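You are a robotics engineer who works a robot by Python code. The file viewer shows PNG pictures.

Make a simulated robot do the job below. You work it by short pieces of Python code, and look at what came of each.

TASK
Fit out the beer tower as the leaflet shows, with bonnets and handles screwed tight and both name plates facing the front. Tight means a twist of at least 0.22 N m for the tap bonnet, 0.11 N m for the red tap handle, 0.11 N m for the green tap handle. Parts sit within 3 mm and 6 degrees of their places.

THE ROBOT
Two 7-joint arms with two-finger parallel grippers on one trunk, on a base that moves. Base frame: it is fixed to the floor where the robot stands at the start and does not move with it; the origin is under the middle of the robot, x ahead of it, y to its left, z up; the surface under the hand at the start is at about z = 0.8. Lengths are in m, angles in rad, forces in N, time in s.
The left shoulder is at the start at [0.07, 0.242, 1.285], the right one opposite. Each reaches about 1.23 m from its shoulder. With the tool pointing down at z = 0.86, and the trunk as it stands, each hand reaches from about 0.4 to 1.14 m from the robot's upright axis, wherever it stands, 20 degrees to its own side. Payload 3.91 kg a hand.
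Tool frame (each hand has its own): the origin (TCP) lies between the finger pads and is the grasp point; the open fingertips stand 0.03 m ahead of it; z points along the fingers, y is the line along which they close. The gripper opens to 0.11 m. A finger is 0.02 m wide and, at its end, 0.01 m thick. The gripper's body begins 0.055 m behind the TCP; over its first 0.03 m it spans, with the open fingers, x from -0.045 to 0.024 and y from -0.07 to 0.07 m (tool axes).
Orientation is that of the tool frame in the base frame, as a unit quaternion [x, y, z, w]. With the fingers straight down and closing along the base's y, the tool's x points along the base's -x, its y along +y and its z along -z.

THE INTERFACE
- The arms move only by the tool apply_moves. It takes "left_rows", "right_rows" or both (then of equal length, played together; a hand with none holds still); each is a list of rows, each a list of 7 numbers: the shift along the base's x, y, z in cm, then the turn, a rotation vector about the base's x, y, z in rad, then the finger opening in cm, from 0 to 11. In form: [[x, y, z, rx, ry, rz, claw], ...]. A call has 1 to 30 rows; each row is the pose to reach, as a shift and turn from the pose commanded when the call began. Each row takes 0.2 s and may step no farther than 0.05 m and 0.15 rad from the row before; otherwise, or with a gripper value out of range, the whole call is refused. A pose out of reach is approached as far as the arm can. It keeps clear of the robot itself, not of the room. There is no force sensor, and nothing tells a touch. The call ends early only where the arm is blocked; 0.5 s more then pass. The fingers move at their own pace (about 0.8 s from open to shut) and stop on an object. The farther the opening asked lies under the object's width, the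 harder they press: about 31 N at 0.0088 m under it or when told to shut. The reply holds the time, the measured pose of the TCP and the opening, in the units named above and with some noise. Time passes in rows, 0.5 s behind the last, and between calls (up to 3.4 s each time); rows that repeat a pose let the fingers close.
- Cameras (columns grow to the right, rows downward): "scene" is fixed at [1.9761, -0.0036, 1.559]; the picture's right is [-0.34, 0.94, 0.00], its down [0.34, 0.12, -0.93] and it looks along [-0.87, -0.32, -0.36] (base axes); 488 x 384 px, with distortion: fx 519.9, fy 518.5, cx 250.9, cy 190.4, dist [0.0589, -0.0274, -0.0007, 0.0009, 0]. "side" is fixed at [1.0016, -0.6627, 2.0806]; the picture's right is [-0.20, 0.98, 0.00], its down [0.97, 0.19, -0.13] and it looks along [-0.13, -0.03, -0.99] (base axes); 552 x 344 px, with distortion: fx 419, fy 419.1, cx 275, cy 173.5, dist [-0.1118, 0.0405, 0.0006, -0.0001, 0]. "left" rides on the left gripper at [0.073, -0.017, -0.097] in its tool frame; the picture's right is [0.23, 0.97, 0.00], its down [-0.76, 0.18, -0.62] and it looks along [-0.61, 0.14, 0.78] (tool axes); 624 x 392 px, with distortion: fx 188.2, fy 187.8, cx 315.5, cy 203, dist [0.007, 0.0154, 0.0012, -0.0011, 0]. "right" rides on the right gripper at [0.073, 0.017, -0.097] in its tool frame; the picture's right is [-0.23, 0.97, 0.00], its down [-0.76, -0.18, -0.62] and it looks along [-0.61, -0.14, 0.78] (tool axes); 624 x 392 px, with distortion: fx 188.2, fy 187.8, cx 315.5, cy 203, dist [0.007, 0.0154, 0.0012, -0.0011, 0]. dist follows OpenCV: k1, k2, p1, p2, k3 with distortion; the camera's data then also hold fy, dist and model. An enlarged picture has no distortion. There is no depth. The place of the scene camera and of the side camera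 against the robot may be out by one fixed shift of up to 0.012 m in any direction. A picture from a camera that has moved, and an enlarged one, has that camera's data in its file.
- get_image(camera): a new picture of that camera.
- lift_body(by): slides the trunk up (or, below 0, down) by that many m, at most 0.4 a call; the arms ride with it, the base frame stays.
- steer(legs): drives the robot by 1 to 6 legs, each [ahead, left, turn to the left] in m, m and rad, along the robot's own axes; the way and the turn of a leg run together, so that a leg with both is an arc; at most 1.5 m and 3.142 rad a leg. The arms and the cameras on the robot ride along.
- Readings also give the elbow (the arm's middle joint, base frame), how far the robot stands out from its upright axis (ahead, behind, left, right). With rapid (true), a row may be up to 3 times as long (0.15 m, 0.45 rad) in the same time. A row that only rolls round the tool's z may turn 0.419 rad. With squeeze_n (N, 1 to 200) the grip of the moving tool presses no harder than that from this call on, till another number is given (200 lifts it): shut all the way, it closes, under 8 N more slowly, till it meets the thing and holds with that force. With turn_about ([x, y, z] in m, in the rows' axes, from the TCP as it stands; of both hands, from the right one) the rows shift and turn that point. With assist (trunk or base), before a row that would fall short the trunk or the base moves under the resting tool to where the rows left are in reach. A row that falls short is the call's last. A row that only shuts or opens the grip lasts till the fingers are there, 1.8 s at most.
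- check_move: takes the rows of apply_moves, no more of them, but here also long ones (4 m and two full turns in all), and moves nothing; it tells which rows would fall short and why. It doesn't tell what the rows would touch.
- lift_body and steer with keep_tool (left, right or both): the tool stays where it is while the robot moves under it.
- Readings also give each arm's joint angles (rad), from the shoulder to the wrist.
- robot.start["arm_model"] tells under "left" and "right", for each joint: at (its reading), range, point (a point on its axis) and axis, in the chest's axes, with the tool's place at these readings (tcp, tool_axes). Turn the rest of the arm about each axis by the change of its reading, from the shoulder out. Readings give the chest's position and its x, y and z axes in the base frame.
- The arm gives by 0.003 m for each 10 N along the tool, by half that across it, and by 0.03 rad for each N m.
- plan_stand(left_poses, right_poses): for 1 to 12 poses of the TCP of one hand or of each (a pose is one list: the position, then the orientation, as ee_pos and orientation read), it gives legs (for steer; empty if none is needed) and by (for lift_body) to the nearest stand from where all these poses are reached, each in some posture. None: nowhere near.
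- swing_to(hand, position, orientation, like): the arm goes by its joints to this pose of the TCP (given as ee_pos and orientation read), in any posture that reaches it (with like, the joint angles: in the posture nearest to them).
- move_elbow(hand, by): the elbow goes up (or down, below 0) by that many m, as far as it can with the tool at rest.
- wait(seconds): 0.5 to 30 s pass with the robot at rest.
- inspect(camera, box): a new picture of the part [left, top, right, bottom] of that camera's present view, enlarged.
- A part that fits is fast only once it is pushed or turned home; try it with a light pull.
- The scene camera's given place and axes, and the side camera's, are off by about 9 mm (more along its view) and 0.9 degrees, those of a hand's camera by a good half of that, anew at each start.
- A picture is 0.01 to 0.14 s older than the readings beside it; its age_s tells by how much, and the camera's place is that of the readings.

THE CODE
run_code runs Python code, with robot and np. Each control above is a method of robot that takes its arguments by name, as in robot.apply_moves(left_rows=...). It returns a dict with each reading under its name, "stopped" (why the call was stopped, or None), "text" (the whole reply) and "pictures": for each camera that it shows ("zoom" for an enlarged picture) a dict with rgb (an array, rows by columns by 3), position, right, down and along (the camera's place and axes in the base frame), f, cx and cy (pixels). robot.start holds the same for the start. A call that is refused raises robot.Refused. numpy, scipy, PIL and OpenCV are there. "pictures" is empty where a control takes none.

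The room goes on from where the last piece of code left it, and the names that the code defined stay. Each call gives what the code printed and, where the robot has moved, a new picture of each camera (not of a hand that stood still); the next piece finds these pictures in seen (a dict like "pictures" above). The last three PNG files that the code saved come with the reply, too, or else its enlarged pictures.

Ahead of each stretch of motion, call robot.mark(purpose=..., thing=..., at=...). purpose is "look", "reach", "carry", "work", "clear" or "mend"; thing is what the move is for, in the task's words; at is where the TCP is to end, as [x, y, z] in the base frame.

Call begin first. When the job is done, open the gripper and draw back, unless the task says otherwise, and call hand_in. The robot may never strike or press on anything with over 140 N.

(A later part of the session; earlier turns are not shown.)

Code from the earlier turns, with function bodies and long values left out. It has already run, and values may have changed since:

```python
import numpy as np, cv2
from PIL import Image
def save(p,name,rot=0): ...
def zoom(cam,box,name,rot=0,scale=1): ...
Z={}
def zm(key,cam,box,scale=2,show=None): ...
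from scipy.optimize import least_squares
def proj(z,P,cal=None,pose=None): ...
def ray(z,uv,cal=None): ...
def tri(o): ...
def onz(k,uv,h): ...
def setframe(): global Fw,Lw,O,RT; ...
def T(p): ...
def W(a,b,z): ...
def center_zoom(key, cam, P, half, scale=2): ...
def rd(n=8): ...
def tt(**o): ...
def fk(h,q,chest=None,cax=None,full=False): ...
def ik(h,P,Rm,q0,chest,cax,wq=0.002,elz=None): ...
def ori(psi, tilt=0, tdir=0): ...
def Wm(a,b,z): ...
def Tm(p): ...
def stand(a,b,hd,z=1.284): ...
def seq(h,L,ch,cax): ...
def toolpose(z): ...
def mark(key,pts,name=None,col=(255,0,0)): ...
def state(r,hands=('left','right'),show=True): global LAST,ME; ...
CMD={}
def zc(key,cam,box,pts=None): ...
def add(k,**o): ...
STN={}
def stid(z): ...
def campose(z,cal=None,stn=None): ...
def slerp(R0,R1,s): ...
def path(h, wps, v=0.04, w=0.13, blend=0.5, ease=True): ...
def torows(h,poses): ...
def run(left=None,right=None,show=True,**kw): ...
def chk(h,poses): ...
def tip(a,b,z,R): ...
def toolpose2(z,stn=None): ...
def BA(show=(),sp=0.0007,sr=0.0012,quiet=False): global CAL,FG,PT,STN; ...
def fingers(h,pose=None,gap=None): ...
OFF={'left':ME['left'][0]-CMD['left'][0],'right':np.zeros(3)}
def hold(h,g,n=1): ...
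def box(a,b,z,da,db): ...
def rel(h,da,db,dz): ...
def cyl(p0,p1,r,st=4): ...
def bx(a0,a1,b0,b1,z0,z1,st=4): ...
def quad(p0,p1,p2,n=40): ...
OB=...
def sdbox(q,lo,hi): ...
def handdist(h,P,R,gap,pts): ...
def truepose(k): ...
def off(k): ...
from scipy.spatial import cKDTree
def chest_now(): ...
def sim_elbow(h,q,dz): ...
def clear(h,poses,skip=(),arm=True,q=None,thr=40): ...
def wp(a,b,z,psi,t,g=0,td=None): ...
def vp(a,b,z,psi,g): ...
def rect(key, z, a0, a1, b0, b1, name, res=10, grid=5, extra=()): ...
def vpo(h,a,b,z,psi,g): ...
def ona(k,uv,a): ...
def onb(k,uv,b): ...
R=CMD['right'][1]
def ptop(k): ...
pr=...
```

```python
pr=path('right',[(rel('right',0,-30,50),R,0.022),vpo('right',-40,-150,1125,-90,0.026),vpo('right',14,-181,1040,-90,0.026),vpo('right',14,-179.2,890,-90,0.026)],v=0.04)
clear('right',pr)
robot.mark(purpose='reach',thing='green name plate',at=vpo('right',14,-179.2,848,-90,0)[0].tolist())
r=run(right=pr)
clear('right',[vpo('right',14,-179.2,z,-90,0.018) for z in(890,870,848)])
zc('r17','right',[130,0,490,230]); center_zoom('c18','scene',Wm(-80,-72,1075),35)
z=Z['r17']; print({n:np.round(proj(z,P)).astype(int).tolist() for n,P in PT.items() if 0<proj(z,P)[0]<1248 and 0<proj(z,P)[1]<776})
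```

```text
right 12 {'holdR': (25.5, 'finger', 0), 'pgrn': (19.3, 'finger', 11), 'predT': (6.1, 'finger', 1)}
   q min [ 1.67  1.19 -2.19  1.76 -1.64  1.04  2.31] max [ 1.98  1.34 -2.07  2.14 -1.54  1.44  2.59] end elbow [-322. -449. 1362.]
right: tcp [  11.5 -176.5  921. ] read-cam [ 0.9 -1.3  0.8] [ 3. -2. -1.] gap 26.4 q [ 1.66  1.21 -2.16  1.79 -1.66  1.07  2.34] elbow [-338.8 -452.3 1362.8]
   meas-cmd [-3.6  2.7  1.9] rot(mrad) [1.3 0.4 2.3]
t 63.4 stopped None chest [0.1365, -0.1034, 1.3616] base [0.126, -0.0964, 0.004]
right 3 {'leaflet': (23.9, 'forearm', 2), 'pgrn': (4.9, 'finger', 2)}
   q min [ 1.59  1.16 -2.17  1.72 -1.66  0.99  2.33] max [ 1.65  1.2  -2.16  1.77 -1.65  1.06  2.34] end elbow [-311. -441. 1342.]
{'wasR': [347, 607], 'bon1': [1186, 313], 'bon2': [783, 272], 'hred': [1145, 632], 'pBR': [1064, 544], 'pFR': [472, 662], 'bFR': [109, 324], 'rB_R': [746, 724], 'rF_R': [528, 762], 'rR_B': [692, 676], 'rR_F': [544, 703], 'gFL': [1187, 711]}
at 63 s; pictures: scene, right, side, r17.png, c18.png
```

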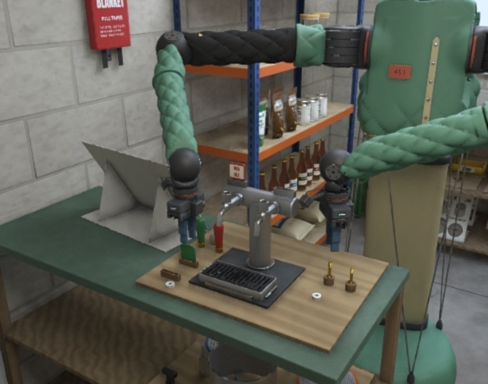

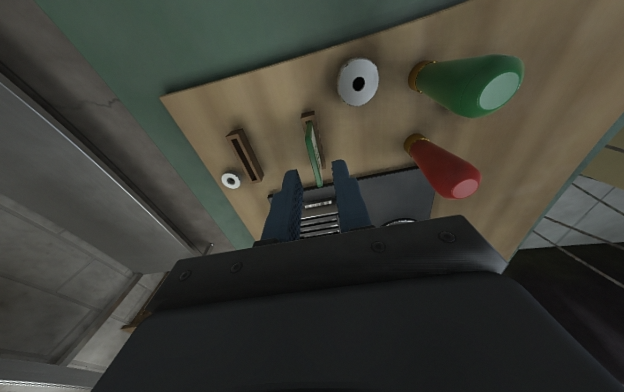

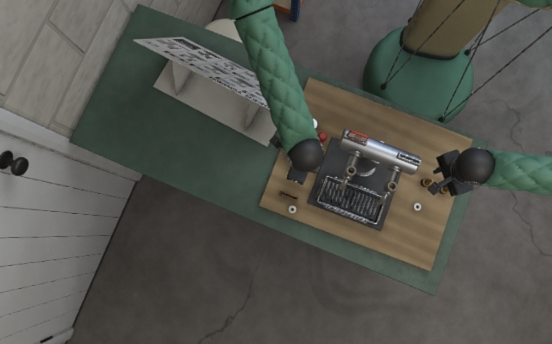

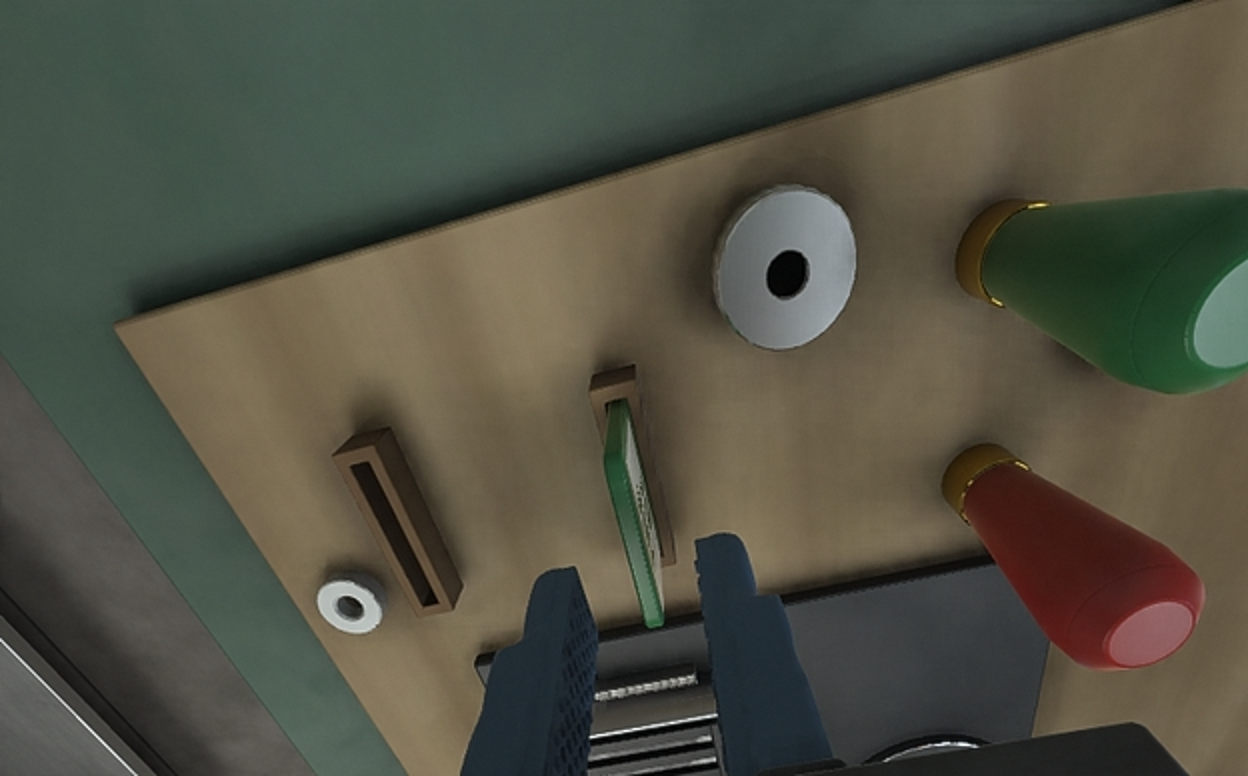

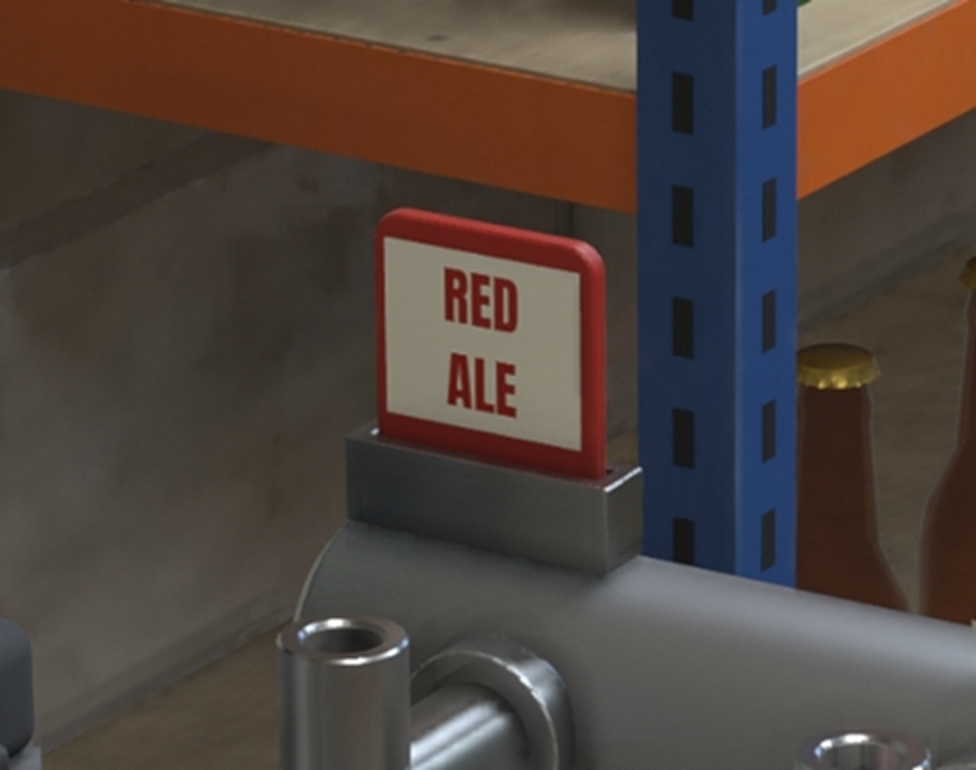

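```python
add('r17',wasR=(349,606),bon2=(787,274),hred=(1151,634),pFR=(475,662),bFR=(115,326))
BA(show=('bon2','hred'),sp=0.0012,quiet=True); OFF['right']=off('r17')
print([Tm(onz('r17',u,.8715)) for u in((613,462),(654,622))])
pr=path('right',[vpo('right',14.4,-179,870,-90,0.022),vpo('right',14.4,-179,848,-90,0.018)],v=0.02)
robot.mark(purpose='reach',thing='green name plate',at=pr[-1][0].tolist())
r=run(right=pr+[(pr[-1][0],pr[-1][1],0)])
del OB['pgrn']
R=CMD['right'][1]
pr=path('right',[(rel('right',0,0,45),R,0),vpo('right',25,-175,1030,-60,0),vpo('right',25,-130,1130,-20,0),vpo('right',-10,20,1135,45,0),vpo('right',-80,72.6,1125,85,0),vpo('right',-80,72.6,1104,90,0)],v=0.04,w=0.14)
clear('right',pr); chk('right',pr)
def carried(poses,pts,skip=()):
    for n,o in OB.items():
        if n in skip: continue
        t=cKDTree(o); d=[t.query(T(P+pts@R.T)*1000)[0].min() for P,R,g in poses]
        if min(d)<30: print('  part',n,round(min(d),1),np.argmin(d))
carried(pr,bx(-25,25,-3,3,6,66)/1000)
pL,RL=CMD['left']; bl=T(pL-RL[:,2]*0.19)*1000
print('to left wrist',min(handdist('right',P,R,g,bl[None])[0] for P,R,g in pr+[vpo('right',-80,72.6,1080,90,0)])-53)
```

```text
cost 108.4 fing [ 9.5224 55.3802 29.9089]
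side [ 0.3 -2.9 -4.5  1.5  1.6 10. ]
scene [-7.5 -1.1 14.9 -9.1  0.7  1.8]
left [ 0.1  1.3 -7.  -4.4  3.  -0.2]
right [-1.3  1.1 -5.9 -2.2  0.   6. ]
bon1 [-137.4 -190.4  831.7] {'r9': [-1.0, 9.0]}
bon2 [ -36.  -223.6  831.1] {}
hred [ -95.9 -148.3  904.9] {}
pBL [-124.5  119.9  817.3] {'l5': [-1.0, -5.0]}
tool s5 [-0.  4.]
tool s5 [ 3. -4.]
right true tcp [  12.3 -177.   921.1] true-cmd [-2.8  2.2  2. ] rot [1.2 0.1 2.3]
[array([  13.9, -201.3,  871.5]), array([  14.2, -155.3,  871.5])]
right: tcp [  15.4 -180.4  879.4] read-cam [-0.   0.1  1. ] [ 0.  2. -1.] gap 4.1 q [ 1.59  1.18 -2.16  1.74 -1.68  1.01  2.34] elbow [-324.8 -440.3 1347.9]
   meas-cmd [-1.9  0.8  3.4] rot(mrad) [-1.1  2.7  1.8]
t 65.1 stopped None chest [0.1364, -0.1033, 1.3616] base [0.126, -0.0964, 0.004]
right 26 {'leaflet': (28.2, 'forearm', 0)}
   q min [ 1.59  1.01 -2.15  1.73 -1.66  1.01 -0.29] max [ 1.91  1.26 -1.95  2.14 -1.48  1.43  2.33] end elbow [-254. -386. 1428.]
26 rows: every row is in reach
  part bar 22.0 25
  part holdL 6.0 25
to left wrist 26.489909685945506
at 65 s; pictures: scene, right, side
```

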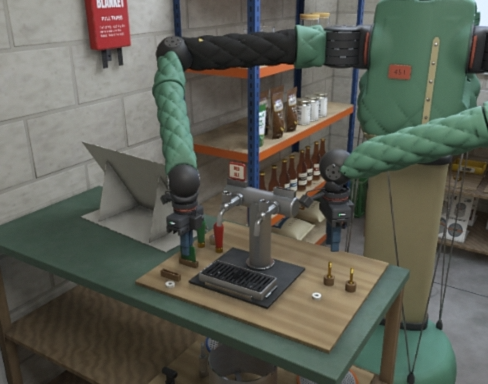

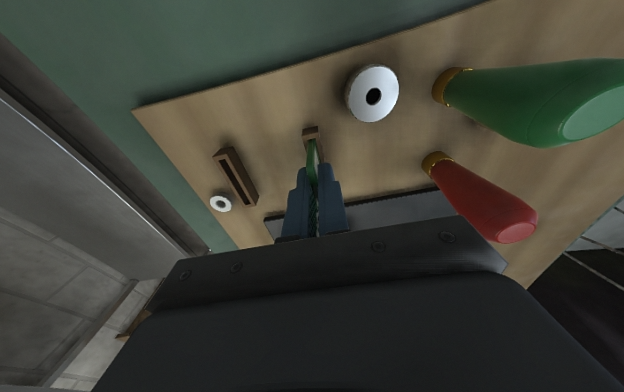

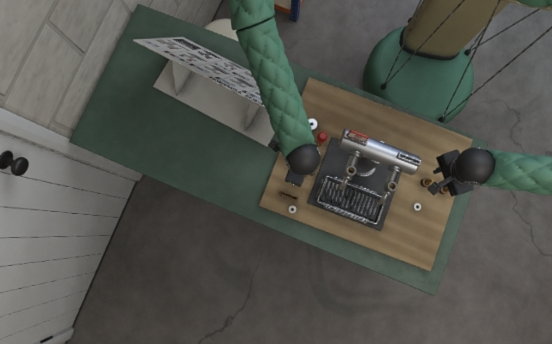

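```python
robot.mark(purpose='carry',thing='green name plate',at=vpo('right',-80,72.6,1082,90,0)[0].tolist())
r=run(right=pr)
zc('r18','right',[230,70,400,200]); center_zoom('c19','scene',Wm(-80,72,1075),35)
z=Z['r18']; print({n:np.round(proj(z,P)).astype(int).tolist() for n,P in PT.items() if 0<proj(z,P)[0]<1248 and 0<proj(z,P)[1]<776})
```

```text
right: tcp [ -79.    70.2 1133.5] read-cam [ 1.   0.4 -0. ] [-0.  3.  2.] gap 4.1 q [ 1.82  1.02 -1.94  2.15 -1.55  1.37 -0.28] elbow [-264.8 -385.3 1430.8]
   meas-cmd [-1.8 -0.2  1.5] rot(mrad) [-0.3  3.2 -0.6]
t 70.8 stopped None chest [0.1361, -0.1019, 1.3652] base [0.126, -0.0964, 0.004]
{'tapL': [1111, 458], 'wasR': [1223, 637], 'pBR': [624, 685], 'pBL': [449, 57], 'pFR': [1142, 582], 'tBR': [109, 294], 'tFR': [334, 231], 'hL_BR': [625, 645], 'hL_BL': [531, 312], 'hL_FL': [617, 290], 'hL_FR': [697, 630], 'rB_R': [889, 534], 'rB_L': [850, 141], 'rF_R': [1137, 483], 'rF_L': [1155, 62], 'rR_B': [938, 593], 'rR_F': [1089, 562], 'rL_B': [898, 16], 'tabB': [392, 775], 'tabF': [457, 762], 'gBL': [278, 591], 'gFL': [440, 554]}
at 71 s; pictures: scene, right, side, r18.png, c19.png
```

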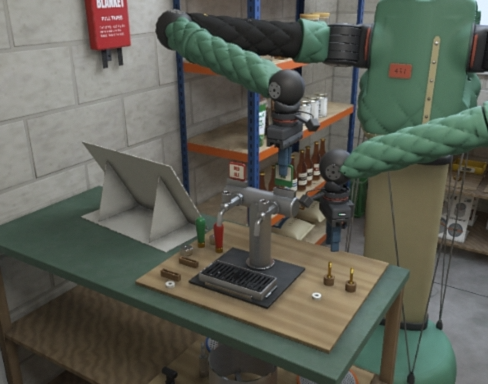

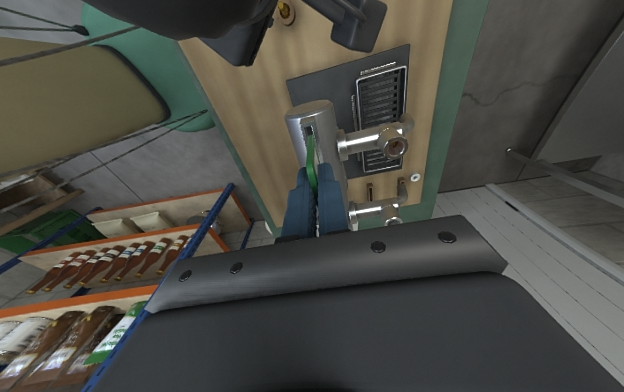

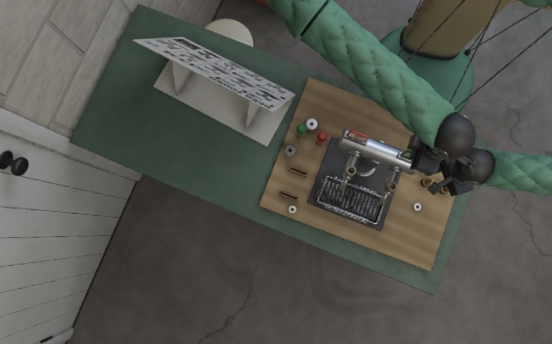

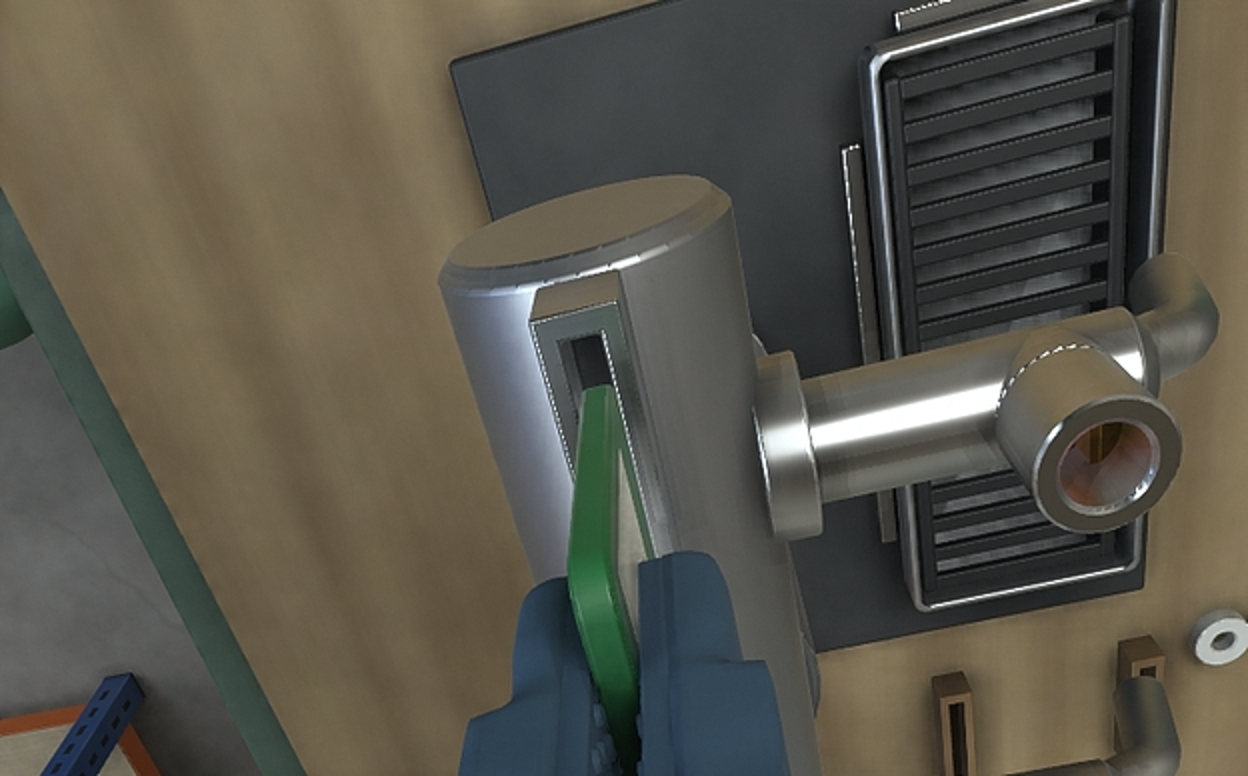

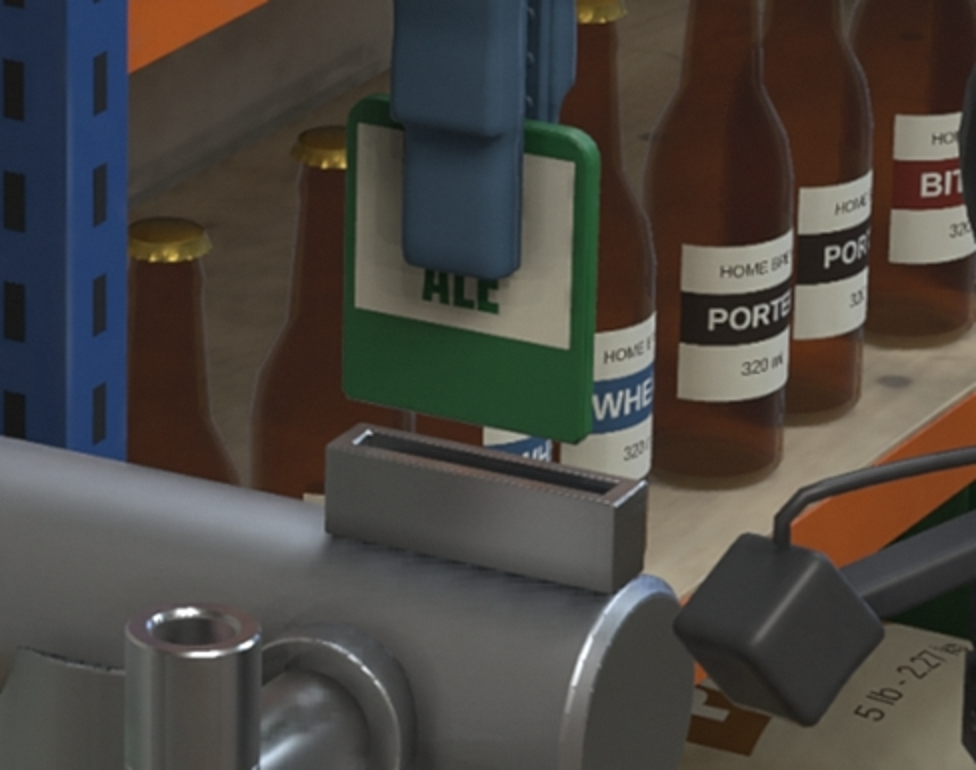

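```python
add('r18',tapL=(1108,464),wasR=(1222,639),pBL=(451,63),pFR=(1143,588),hL_BL=(530,322),hL_FL=(617,301),rB_L=(851,146),rB_R=(889,541))
add('c19',tapL=(193,628),hL_FR=(326,447),hL_BR=(359,423),hL_FL=(615,502),hL_BL=(647,480))
BA(show=('tapR','tapL','hL_BR','hL_FR','hL_FL','hL_BL'),sp=0.0012,quiet=True); OFF['right']=off('r18')
print('slot near end',Tm(onz('r18',(558,342),1.06)),Tm(onz('r18',(603,331),1.06)))
print('plate near edge',[Tm(onb('r18',u,95.3)) for u in((583,390),(609,384),(568,575),(609,565))])
print('plate front face',[Tm(ona('c19',u,-76.5)) for u in((342,385),(346,125),(583,425),(588,160),(360,401),(565,440),(365,98),(560,130))])
print('slot in scene',[Tm(onz('c19',u,1.06)) for u in((353,442),(604,493),(620,482),(368,431))])
```

```text
cost 114.3 fing [ 9.5356 55.4558 30.0357]
side [ 0.5 -3.1 -4.7  1.4  1.3 10.2]
scene [-7.5 -1.1 14.9 -8.9  0.7  2.1]
left [ 0.2  1.2 -7.1 -4.7  2.5 -0.4]
right [-1.2  1.1 -6.  -2.1 -0.5  5.8]
tapR [  -0.5  -55.1 1052.6] {}
tapL [  -0.1   55.2 1052.5] {}
bon1 [-137.4 -190.6  831.9] {'r9': [-1.0, 9.0]}
pBL [-124.5  119.8  817.3] {'c3': [2.0, 4.0], 'l5': [-1.0, -5.0]}
hL_BR [ -86.5   43.  1060.1] {}
hL_BL [ -87.   102.  1060.2] {}
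hL_FL [ -73.8  102.  1060.5] {}
hL_FR [ -73.4   42.9 1059.7] {}
tool s5 [-0.  4.]
tool s5 [ 3. -4.]
right true tcp [ -78.6   71.3 1133.4] true-cmd [-1.5  0.9  1.4] rot [ 0.4  3.5 -0.9]
slot near end [ -83.8   98.2 1060. ] [ -76.8   98.1 1060. ]
plate near edge [array([ -80.2,   95.3, 1075.4]), array([ -76.4,   95.3, 1075.5]), array([ -80.1,   95.3, 1130.8]), array([ -75.7,   95.3, 1130.6])]
plate front face [array([ -76.5,   44.2, 1071.3]), array([ -76.5,   44.2, 1122.2]), array([ -76.5,   93.9, 1073. ]), array([ -76.5,   93.4, 1124. ]), array([ -76.5,   48. , 1068.8]), array([ -76.5,   90.4, 1069.4]), array([ -76.5,   48. , 1128.1]), array([ -76.5,   87.6, 1128.8])]
slot in scene [array([ -77.3,   46.3, 1060. ]), array([ -77.8,   98. , 1060. ]), array([ -84.1,   98.1, 1060. ]), array([ -83.7,   46.1, 1060. ])]
at 71 s; pictures: none, as the robot has not moved
```

```python
R=CMD['right'][1]
robot.mark(purpose='carry',thing='green name plate',at=rel('right',-1.6,3.1,-25).tolist())
r=run(right=[(rel('right',-1.6,3.1,z),R,0) for z in(-1,-4,-8,-13,-19,-23,-25)])
zc('r19','right',[230,70,400,200]); center_zoom('c20','scene',Wm(-80,72,1075),35)
def front(k,a,b0,b1,z0,z1,res=8):
    z=Z[k]; B,Zz=np.meshgrid(np.arange(b0,b1,1/res),np.arange(z1,z0,-1/res)); P=O+np.stack([np.full_like(B,a),B,Zz],-1)/1000@RT.T
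    uv=(proj(z,P)+.5)/2-.5; return cv2.remap(z['rgb'],uv[...,0].astype('f4'),uv[...,1].astype('f4'),cv2.INTER_CUBIC)
v=front('c20',-78,40,110,1040,1145); col=v[:,int(51*8):int(53*8)].mean(1)[:,0]; gr=np.gradient(cv2.GaussianBlur(col.astype('f4'),(1,9),0).ravel()); print('label bottom z',1145-np.argmin(gr[400:670])/8-50)
```

```text
right: tcp [ -80.2   72.8 1123.5] read-cam [2.1 0.8 0.3] [ 0.  1. -4.] gap 4.7 q [ 1.82  1.01 -1.96  2.14 -1.57  1.35 -0.28] elbow [-261.2 -384.8 1430.3]
   meas-cmd [-1.4 -0.8 16.5] rot(mrad) [ 0.7 -1.6 -3.8]
t 72.5 stopped None chest [0.133, -0.1016, 1.3646] base [0.126, -0.0964, 0.004]
label bottom z 1077.875
at 73 s; pictures: scene, right, side, r19.png, c20.png
```

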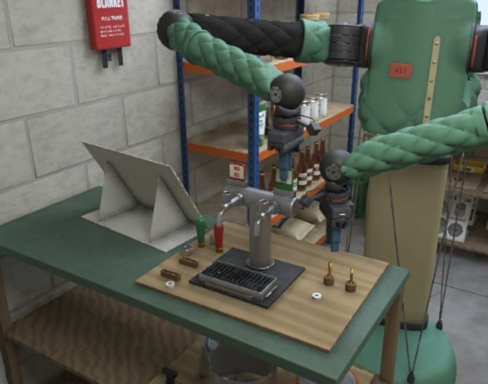

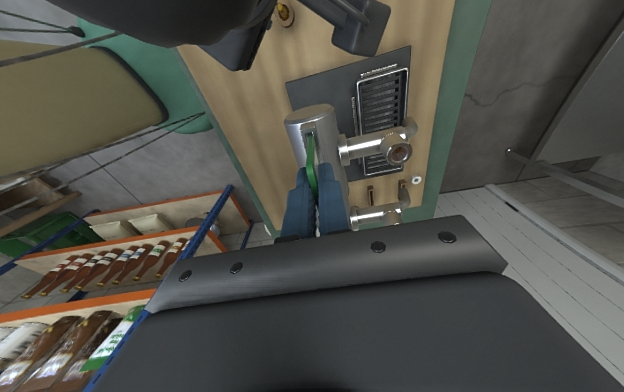

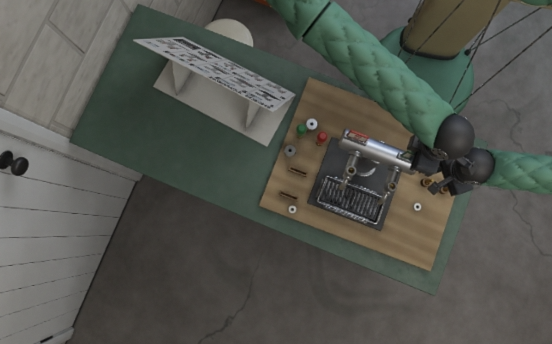

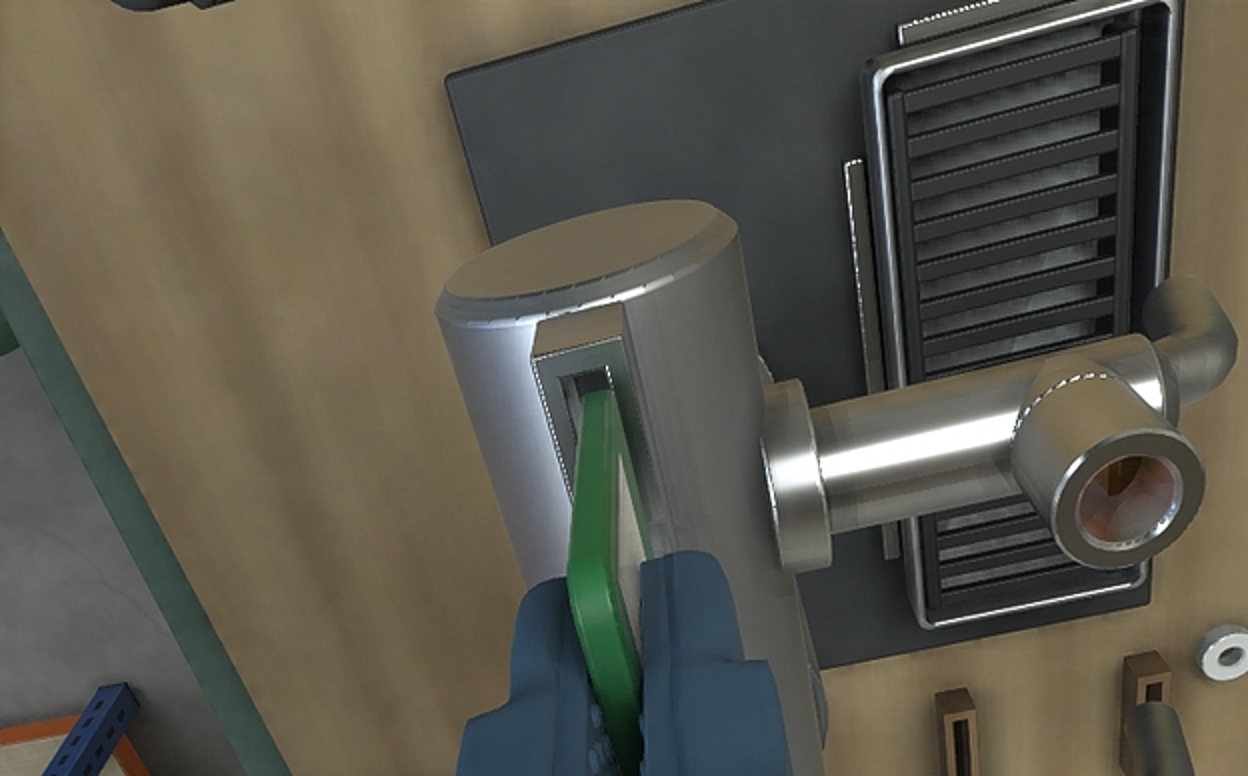

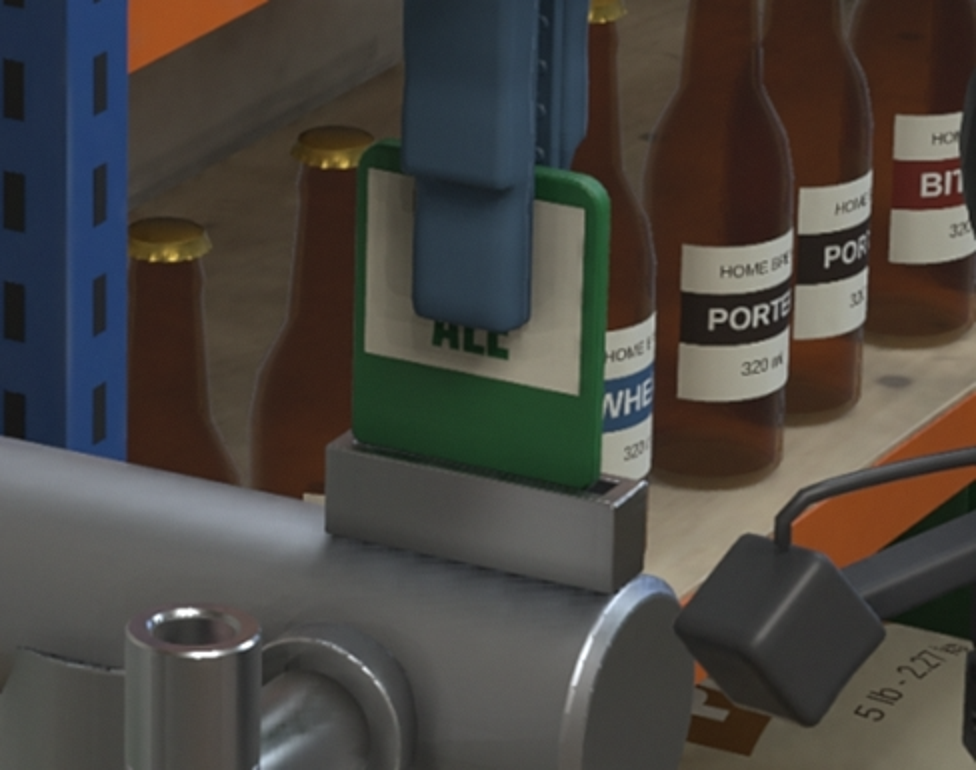

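```python
print([Tm(onz('r19',u,1.0605)) for u in((584,393),(610,388),(560,377),(608,366))],[Tm(ona('c20',u,-77)) for u in((352,430),(590,470))])
robot.mark(purpose='mend',thing='green name plate',at=rel('right',-1.5,1.2,17).tolist())
r=run(right=[(rel('right',0,0,9),R,0),(rel('right',0,0,17),R,0),(rel('right',-1.5,1.2,17.5),R,0),(rel('right',-1.5,1.2,17),R,0)])
zc('r20','right',[280,105,350,150]); center_zoom('c21','scene',Wm(-80,72,1065),25)
```

```text
[array([ -81.9,   94.7, 1060.5]), array([ -78. ,   94.5, 1060.5]), array([ -84.7,   97.7, 1060.5]), array([ -77.5,   97.6, 1060.5])] [array([ -77. ,   46.2, 1062.5]), array([ -77. ,   95.3, 1064.3])]
right: tcp [ -82.2   74.7 1126.2] read-cam [1.5 0.1 0.8] [ 2.  2. -1.] gap 3.9 q [ 1.82  1.01 -1.95  2.16 -1.56  1.36 -0.26] elbow [-259.3 -385.6 1427.5]
   meas-cmd [-2.   0.   2.2] rot(mrad) [ 0.3  3.5 -2.3]
t 74.2 stopped None chest [0.1379, -0.1019, 1.3632] base [0.126, -0.0964, 0.004]
at 74 s; pictures: scene, right, side, r20.png, c21.png
```

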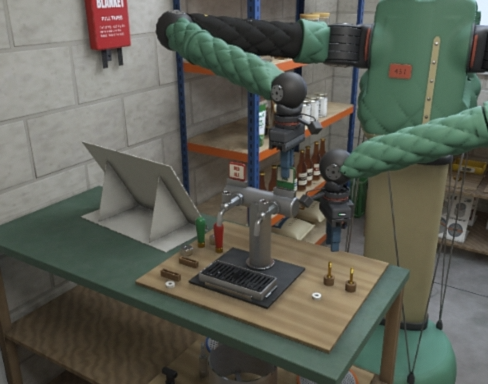

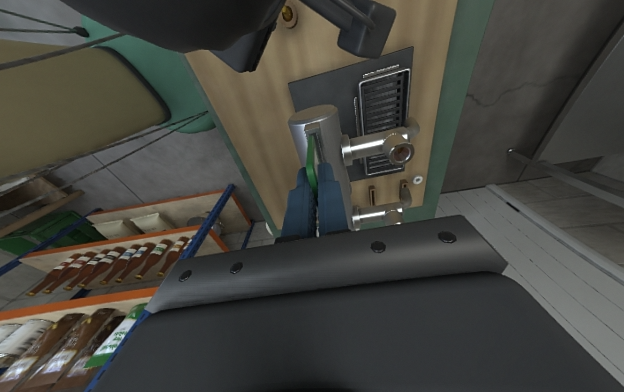

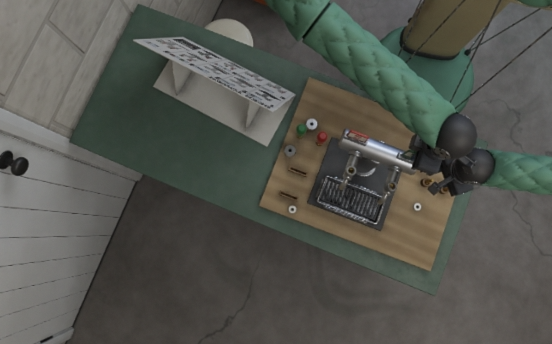

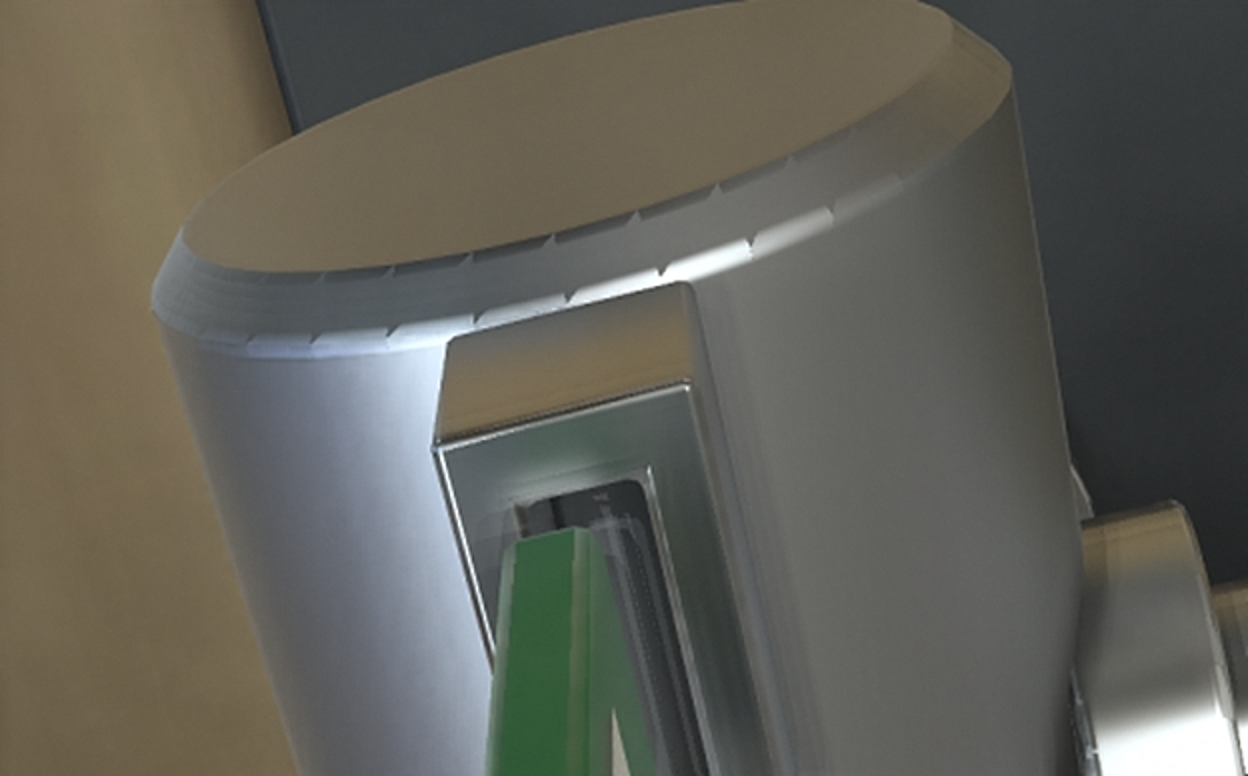

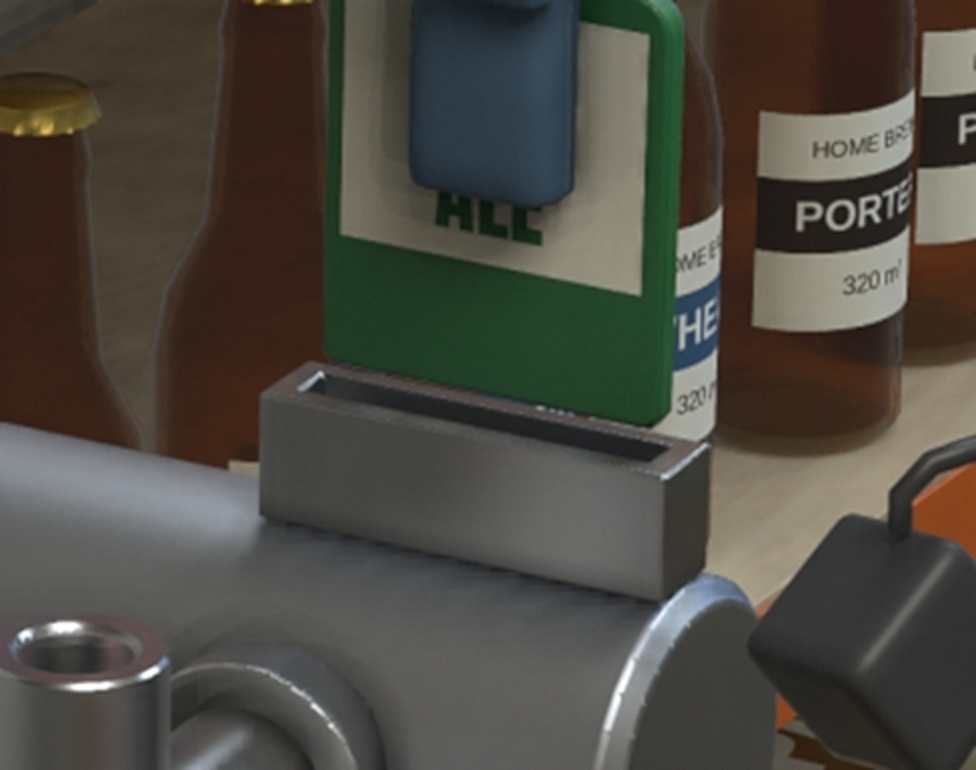

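```python
def local(k,pairs):
    # shift this picture's camera so that known points fall on their pixels
    z=Z[k]; campose(z); s0=STN.get(z['id'],np.zeros(6))
    def f(d): return np.r_[np.concatenate([(proj(z,PT[n] if isinstance(n,str) else n,pose=campose(z,None,{z['id']:d}))-uv)/1.5 for n,uv in pairs]),d[:3]/0.0015,d[3:]/0.0012]
    s=least_squares(f,s0,x_scale=0.001); STN[z['id']]=s.x; print('local',np.round(s.x*1000,1),'res',np.round(s.fun[:-6]*1.5,1))
local('r20',[('hL_BL',(436,447)),('hL_FL',(689,385))]); off('r20')
print('slot',[Tm(onz('r20',u,1.06)) for u in((512,503),(649,467))])
for zz in(1.063,1.065): print('plate',[Tm(onz('r20',u,zz)) for u in((508,545),(588,529))])
for a in(-78,-80): print('front',[Tm(ona('c21',u,a)) for u in((324,340),(657,405),(345,363),(635,423),(341,237),(641,295))])
print('slot in scene',[Tm(onz('c21',u,1.06)) for u in((299,389),(654,461),(671,447),(321,372))])
```

```text
local [-0.  -0.7 -1.1  0.1 -0.1  0.1] res [-0.7 -0.6  0.7  0.5]
right true tcp [ -82.    76.  1126.7] true-cmd [-1.7  1.2  2.7] rot [ 0.4  3.5 -2.4]
slot [array([ -84. ,   98.3, 1060. ]), array([ -76.7,   98.4, 1060. ])]
plate [array([ -84.4,   97.2, 1063. ]), array([ -80.2,   97.1, 1063. ])]
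plate [array([ -84.1,   97.9, 1065. ]), array([ -80. ,   97.7, 1065. ])]
front [array([ -78. ,   49.7, 1067.1]), array([ -78. ,   98.7, 1067.5]), array([ -78. ,   52.9, 1064.5]), array([ -78. ,   95.6, 1064.4]), array([ -78. ,   51.9, 1082.1]), array([ -78. ,   95.9, 1082.4])]
front [array([ -80. ,   48.6, 1066.2]), array([ -80. ,   97.7, 1066.7]), array([ -80. ,   51.8, 1063.6]), array([ -80. ,   94.6, 1063.5]), array([ -80. ,   50.9, 1081.3]), array([ -80. ,   95. , 1081.5])]
slot in scene [array([ -76.7,   46.7, 1060. ]), array([ -77.1,   98.9, 1060. ]), array([ -82.7,   98.7, 1060. ]), array([ -83.6,   46.4, 1060. ])]
at 74 s; pictures: none, as the robot has not moved
```

```python
def labz(k):
    center_zoom(k,'scene',Wm(-80,72,1075),30); v=front(k,-78,40,110,1040,1145); col=v[:,int(51*8):int(53*8)].mean(1)[:,0]; gr=np.gradient(cv2.GaussianBlur(col.astype('f4'),(1,9),0).ravel()); return 1145-np.argmin(gr[400:670])/8-50
robot.mark(purpose='carry',thing='green name plate',at=rel('right',1.5,-0.6,-19).tolist())
r=run(right=[(rel('right',1.5,-0.6,z),R,0) for z in(0,-1.5,-4.5,-8)])
z1=labz('c22'); print(z1)
if z1<1076:
    dz=z1-1064.5+1.5
    r=run(right=[(rel('right',0,0,-dz*s),R,0) for s in(.4,.8,1)]); print(labz('c23'))
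```

```text
right: tcp [ -80.8   75.1 1118. ] read-cam [0.  0.9 1.3] [ 2.  2. -0.] gap 3.9 q [ 1.81  1.01 -1.95  2.15 -1.57  1.35 -0.27] elbow [-260.4 -386.3 1422.2]
   meas-cmd [-2.   1.   2.1] rot(mrad) [ 0.3  3.9 -1.5]
t 75.3 stopped None chest [0.1379, -0.1019, 1.3631] base [0.126, -0.0964, 0.004]
1073.25
right: tcp [ -82.6   75.3 1109.7] read-cam [0.  2.4 1.1] [ 2.  2. -0.] gap 3.9 q [ 1.81  1.   -1.98  2.15 -1.58  1.33 -0.26] elbow [-257.2 -381.3 1425.3]
   meas-cmd [-3.8  1.2  3.9] rot(mrad) [ 0.1  3.6 -1.5]
t 76.0 stopped None chest [0.1382, -0.1021, 1.3621] base [0.126, -0.0964, 0.004]
1064.625
at 76 s; pictures: scene, right, side, c22.png, c23.png
```

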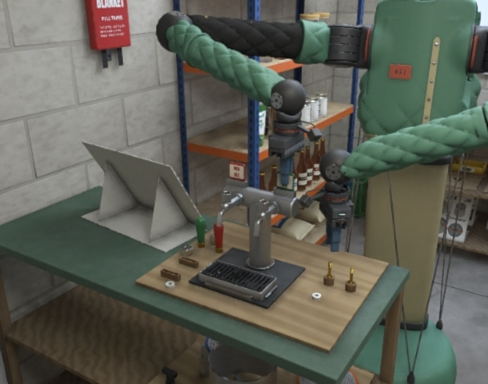

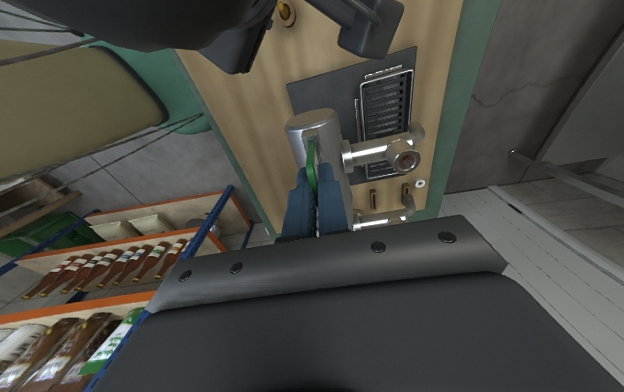

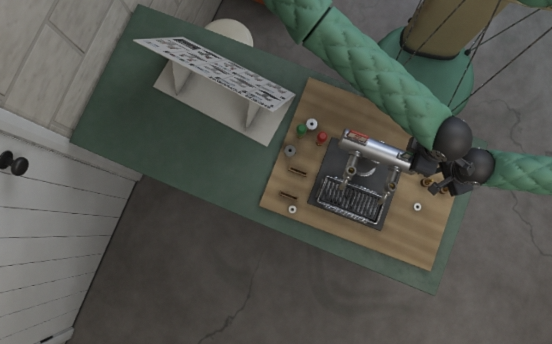

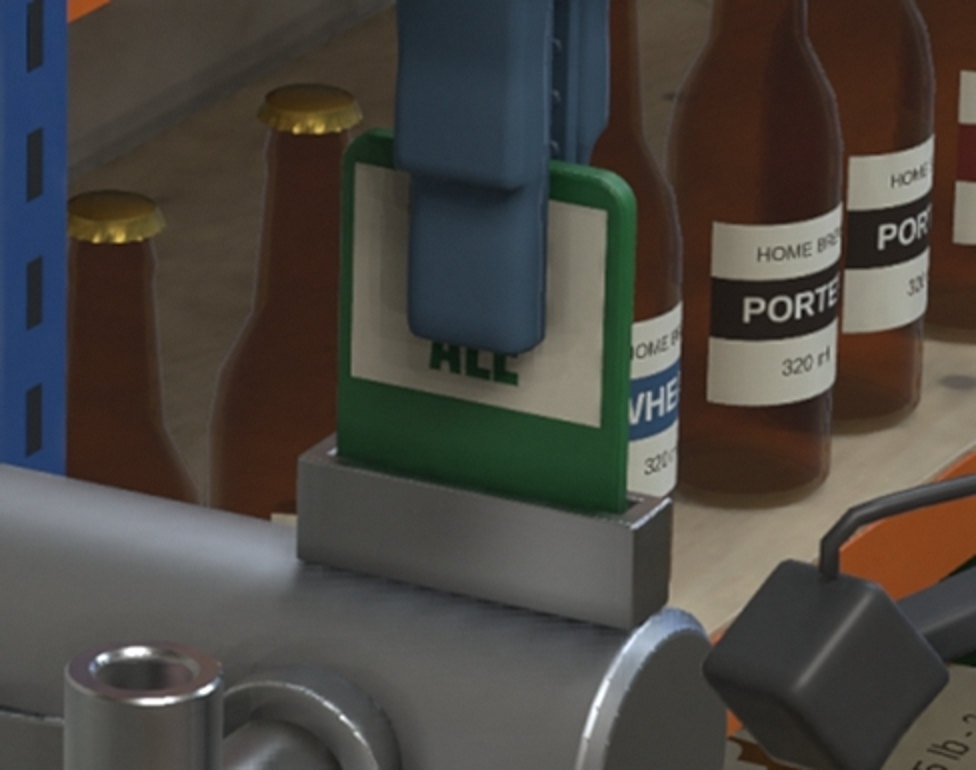

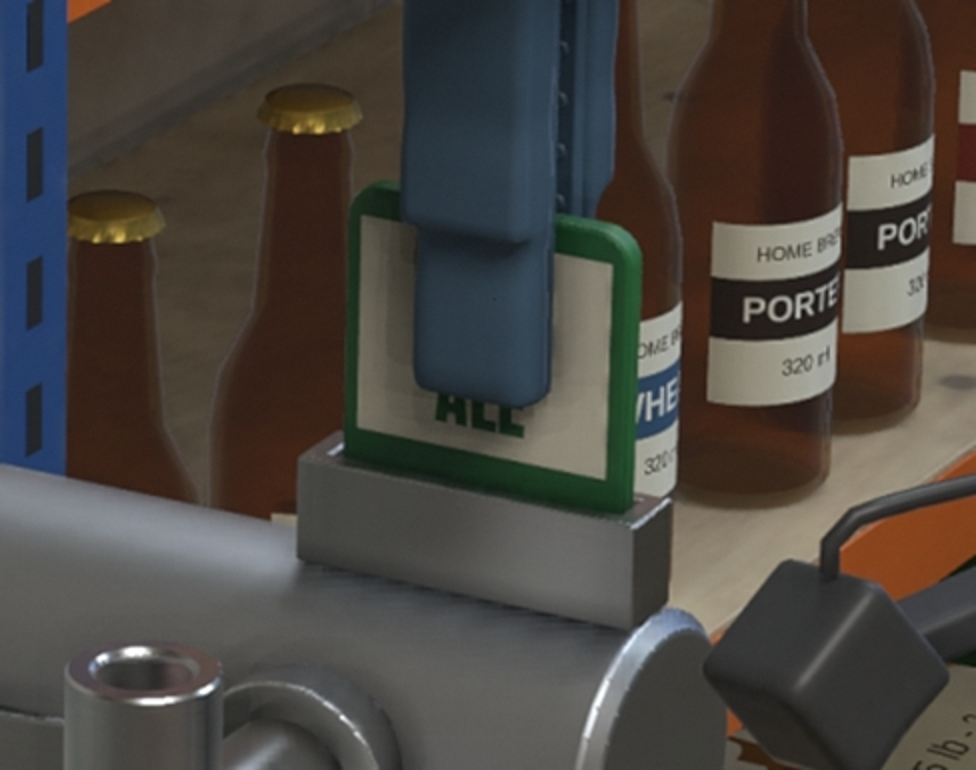

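```python
OB['pgrnT']=bx(-83,-77,47,98,1046,1107)
OB['standR']=bx(88,102,-209,-149,808,826); OB['standG']=bx(7,21,-209,-149,808,826)
robot.mark(purpose='clear',thing='green name plate',at=rel('right',0,0,50).tolist())
r=run(right=[(rel('right',1,-0.5,0.5),R,0.02)]*2,show=False)
pr=path('right',[(rel('right',0,0,55),R,0.022),vpo('right',20,-20,1125,100,0.03),vpo('right',125,-150,1050,125,0.034),vpo('right',128.4,-153.7,862,140,0.034)],v=0.042)
clear('right',pr); chk('right',pr)
r=run(right=pr)
zc('l10','left',[230,40,400,200]); zc('r21','right',[200,50,420,210]); center_zoom('c24','scene',Wm(-60,0,1060),60)
for k in('l10','r21'):
    z=Z[k]; print({n:np.round(proj(z,P)).astype(int).tolist() for n,P in PT.items() if 0<proj(z,P)[0]<1248 and 0<proj(z,P)[1]<776})
```

```text
right 16 {'holdL': (25.7, 'finger', 0), 'tapR': (27.3, 'cam', 15), 'pgrnT': (4.7, 'finger', 1), 'standR': (34.7, 'finger', 15)}
   q min [ 1.51  1.   -2.03  1.45 -1.57  1.06 -1.82] max [ 1.86  1.1  -1.95  2.14 -1.5   1.4  -0.28] end elbow [-245. -381. 1324.]
16 rows: every row is in reach
right: tcp [ 125.1 -154.5  890.9] read-cam [-1.4  2.3  0.1] [-3.  0. -3.] gap 32.8 q [ 1.53  1.01 -2.04  1.48 -1.55  1.06 -1.8 ] elbow [-256.5 -384.8 1332.1]
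   meas-cmd [-4.7  0.1  0.3] rot(mrad) [ 1.6  0.8 -2.1]
t 80.8 stopped None chest [0.1383, -0.1042, 1.3602] base [0.126, -0.0964, 0.004]
{'lev1': [632, 541], 'lev2': [419, 690], 'wasL': [402, 133], 'pBL': [987, 337], 'tFR': [1238, 441]}
{'wasR': [667, 510], 'pFR': [627, 240], 'rR_F': [569, 11]}
at 81 s; pictures: scene, right, side, l10.png, r21.png, c24.png
```

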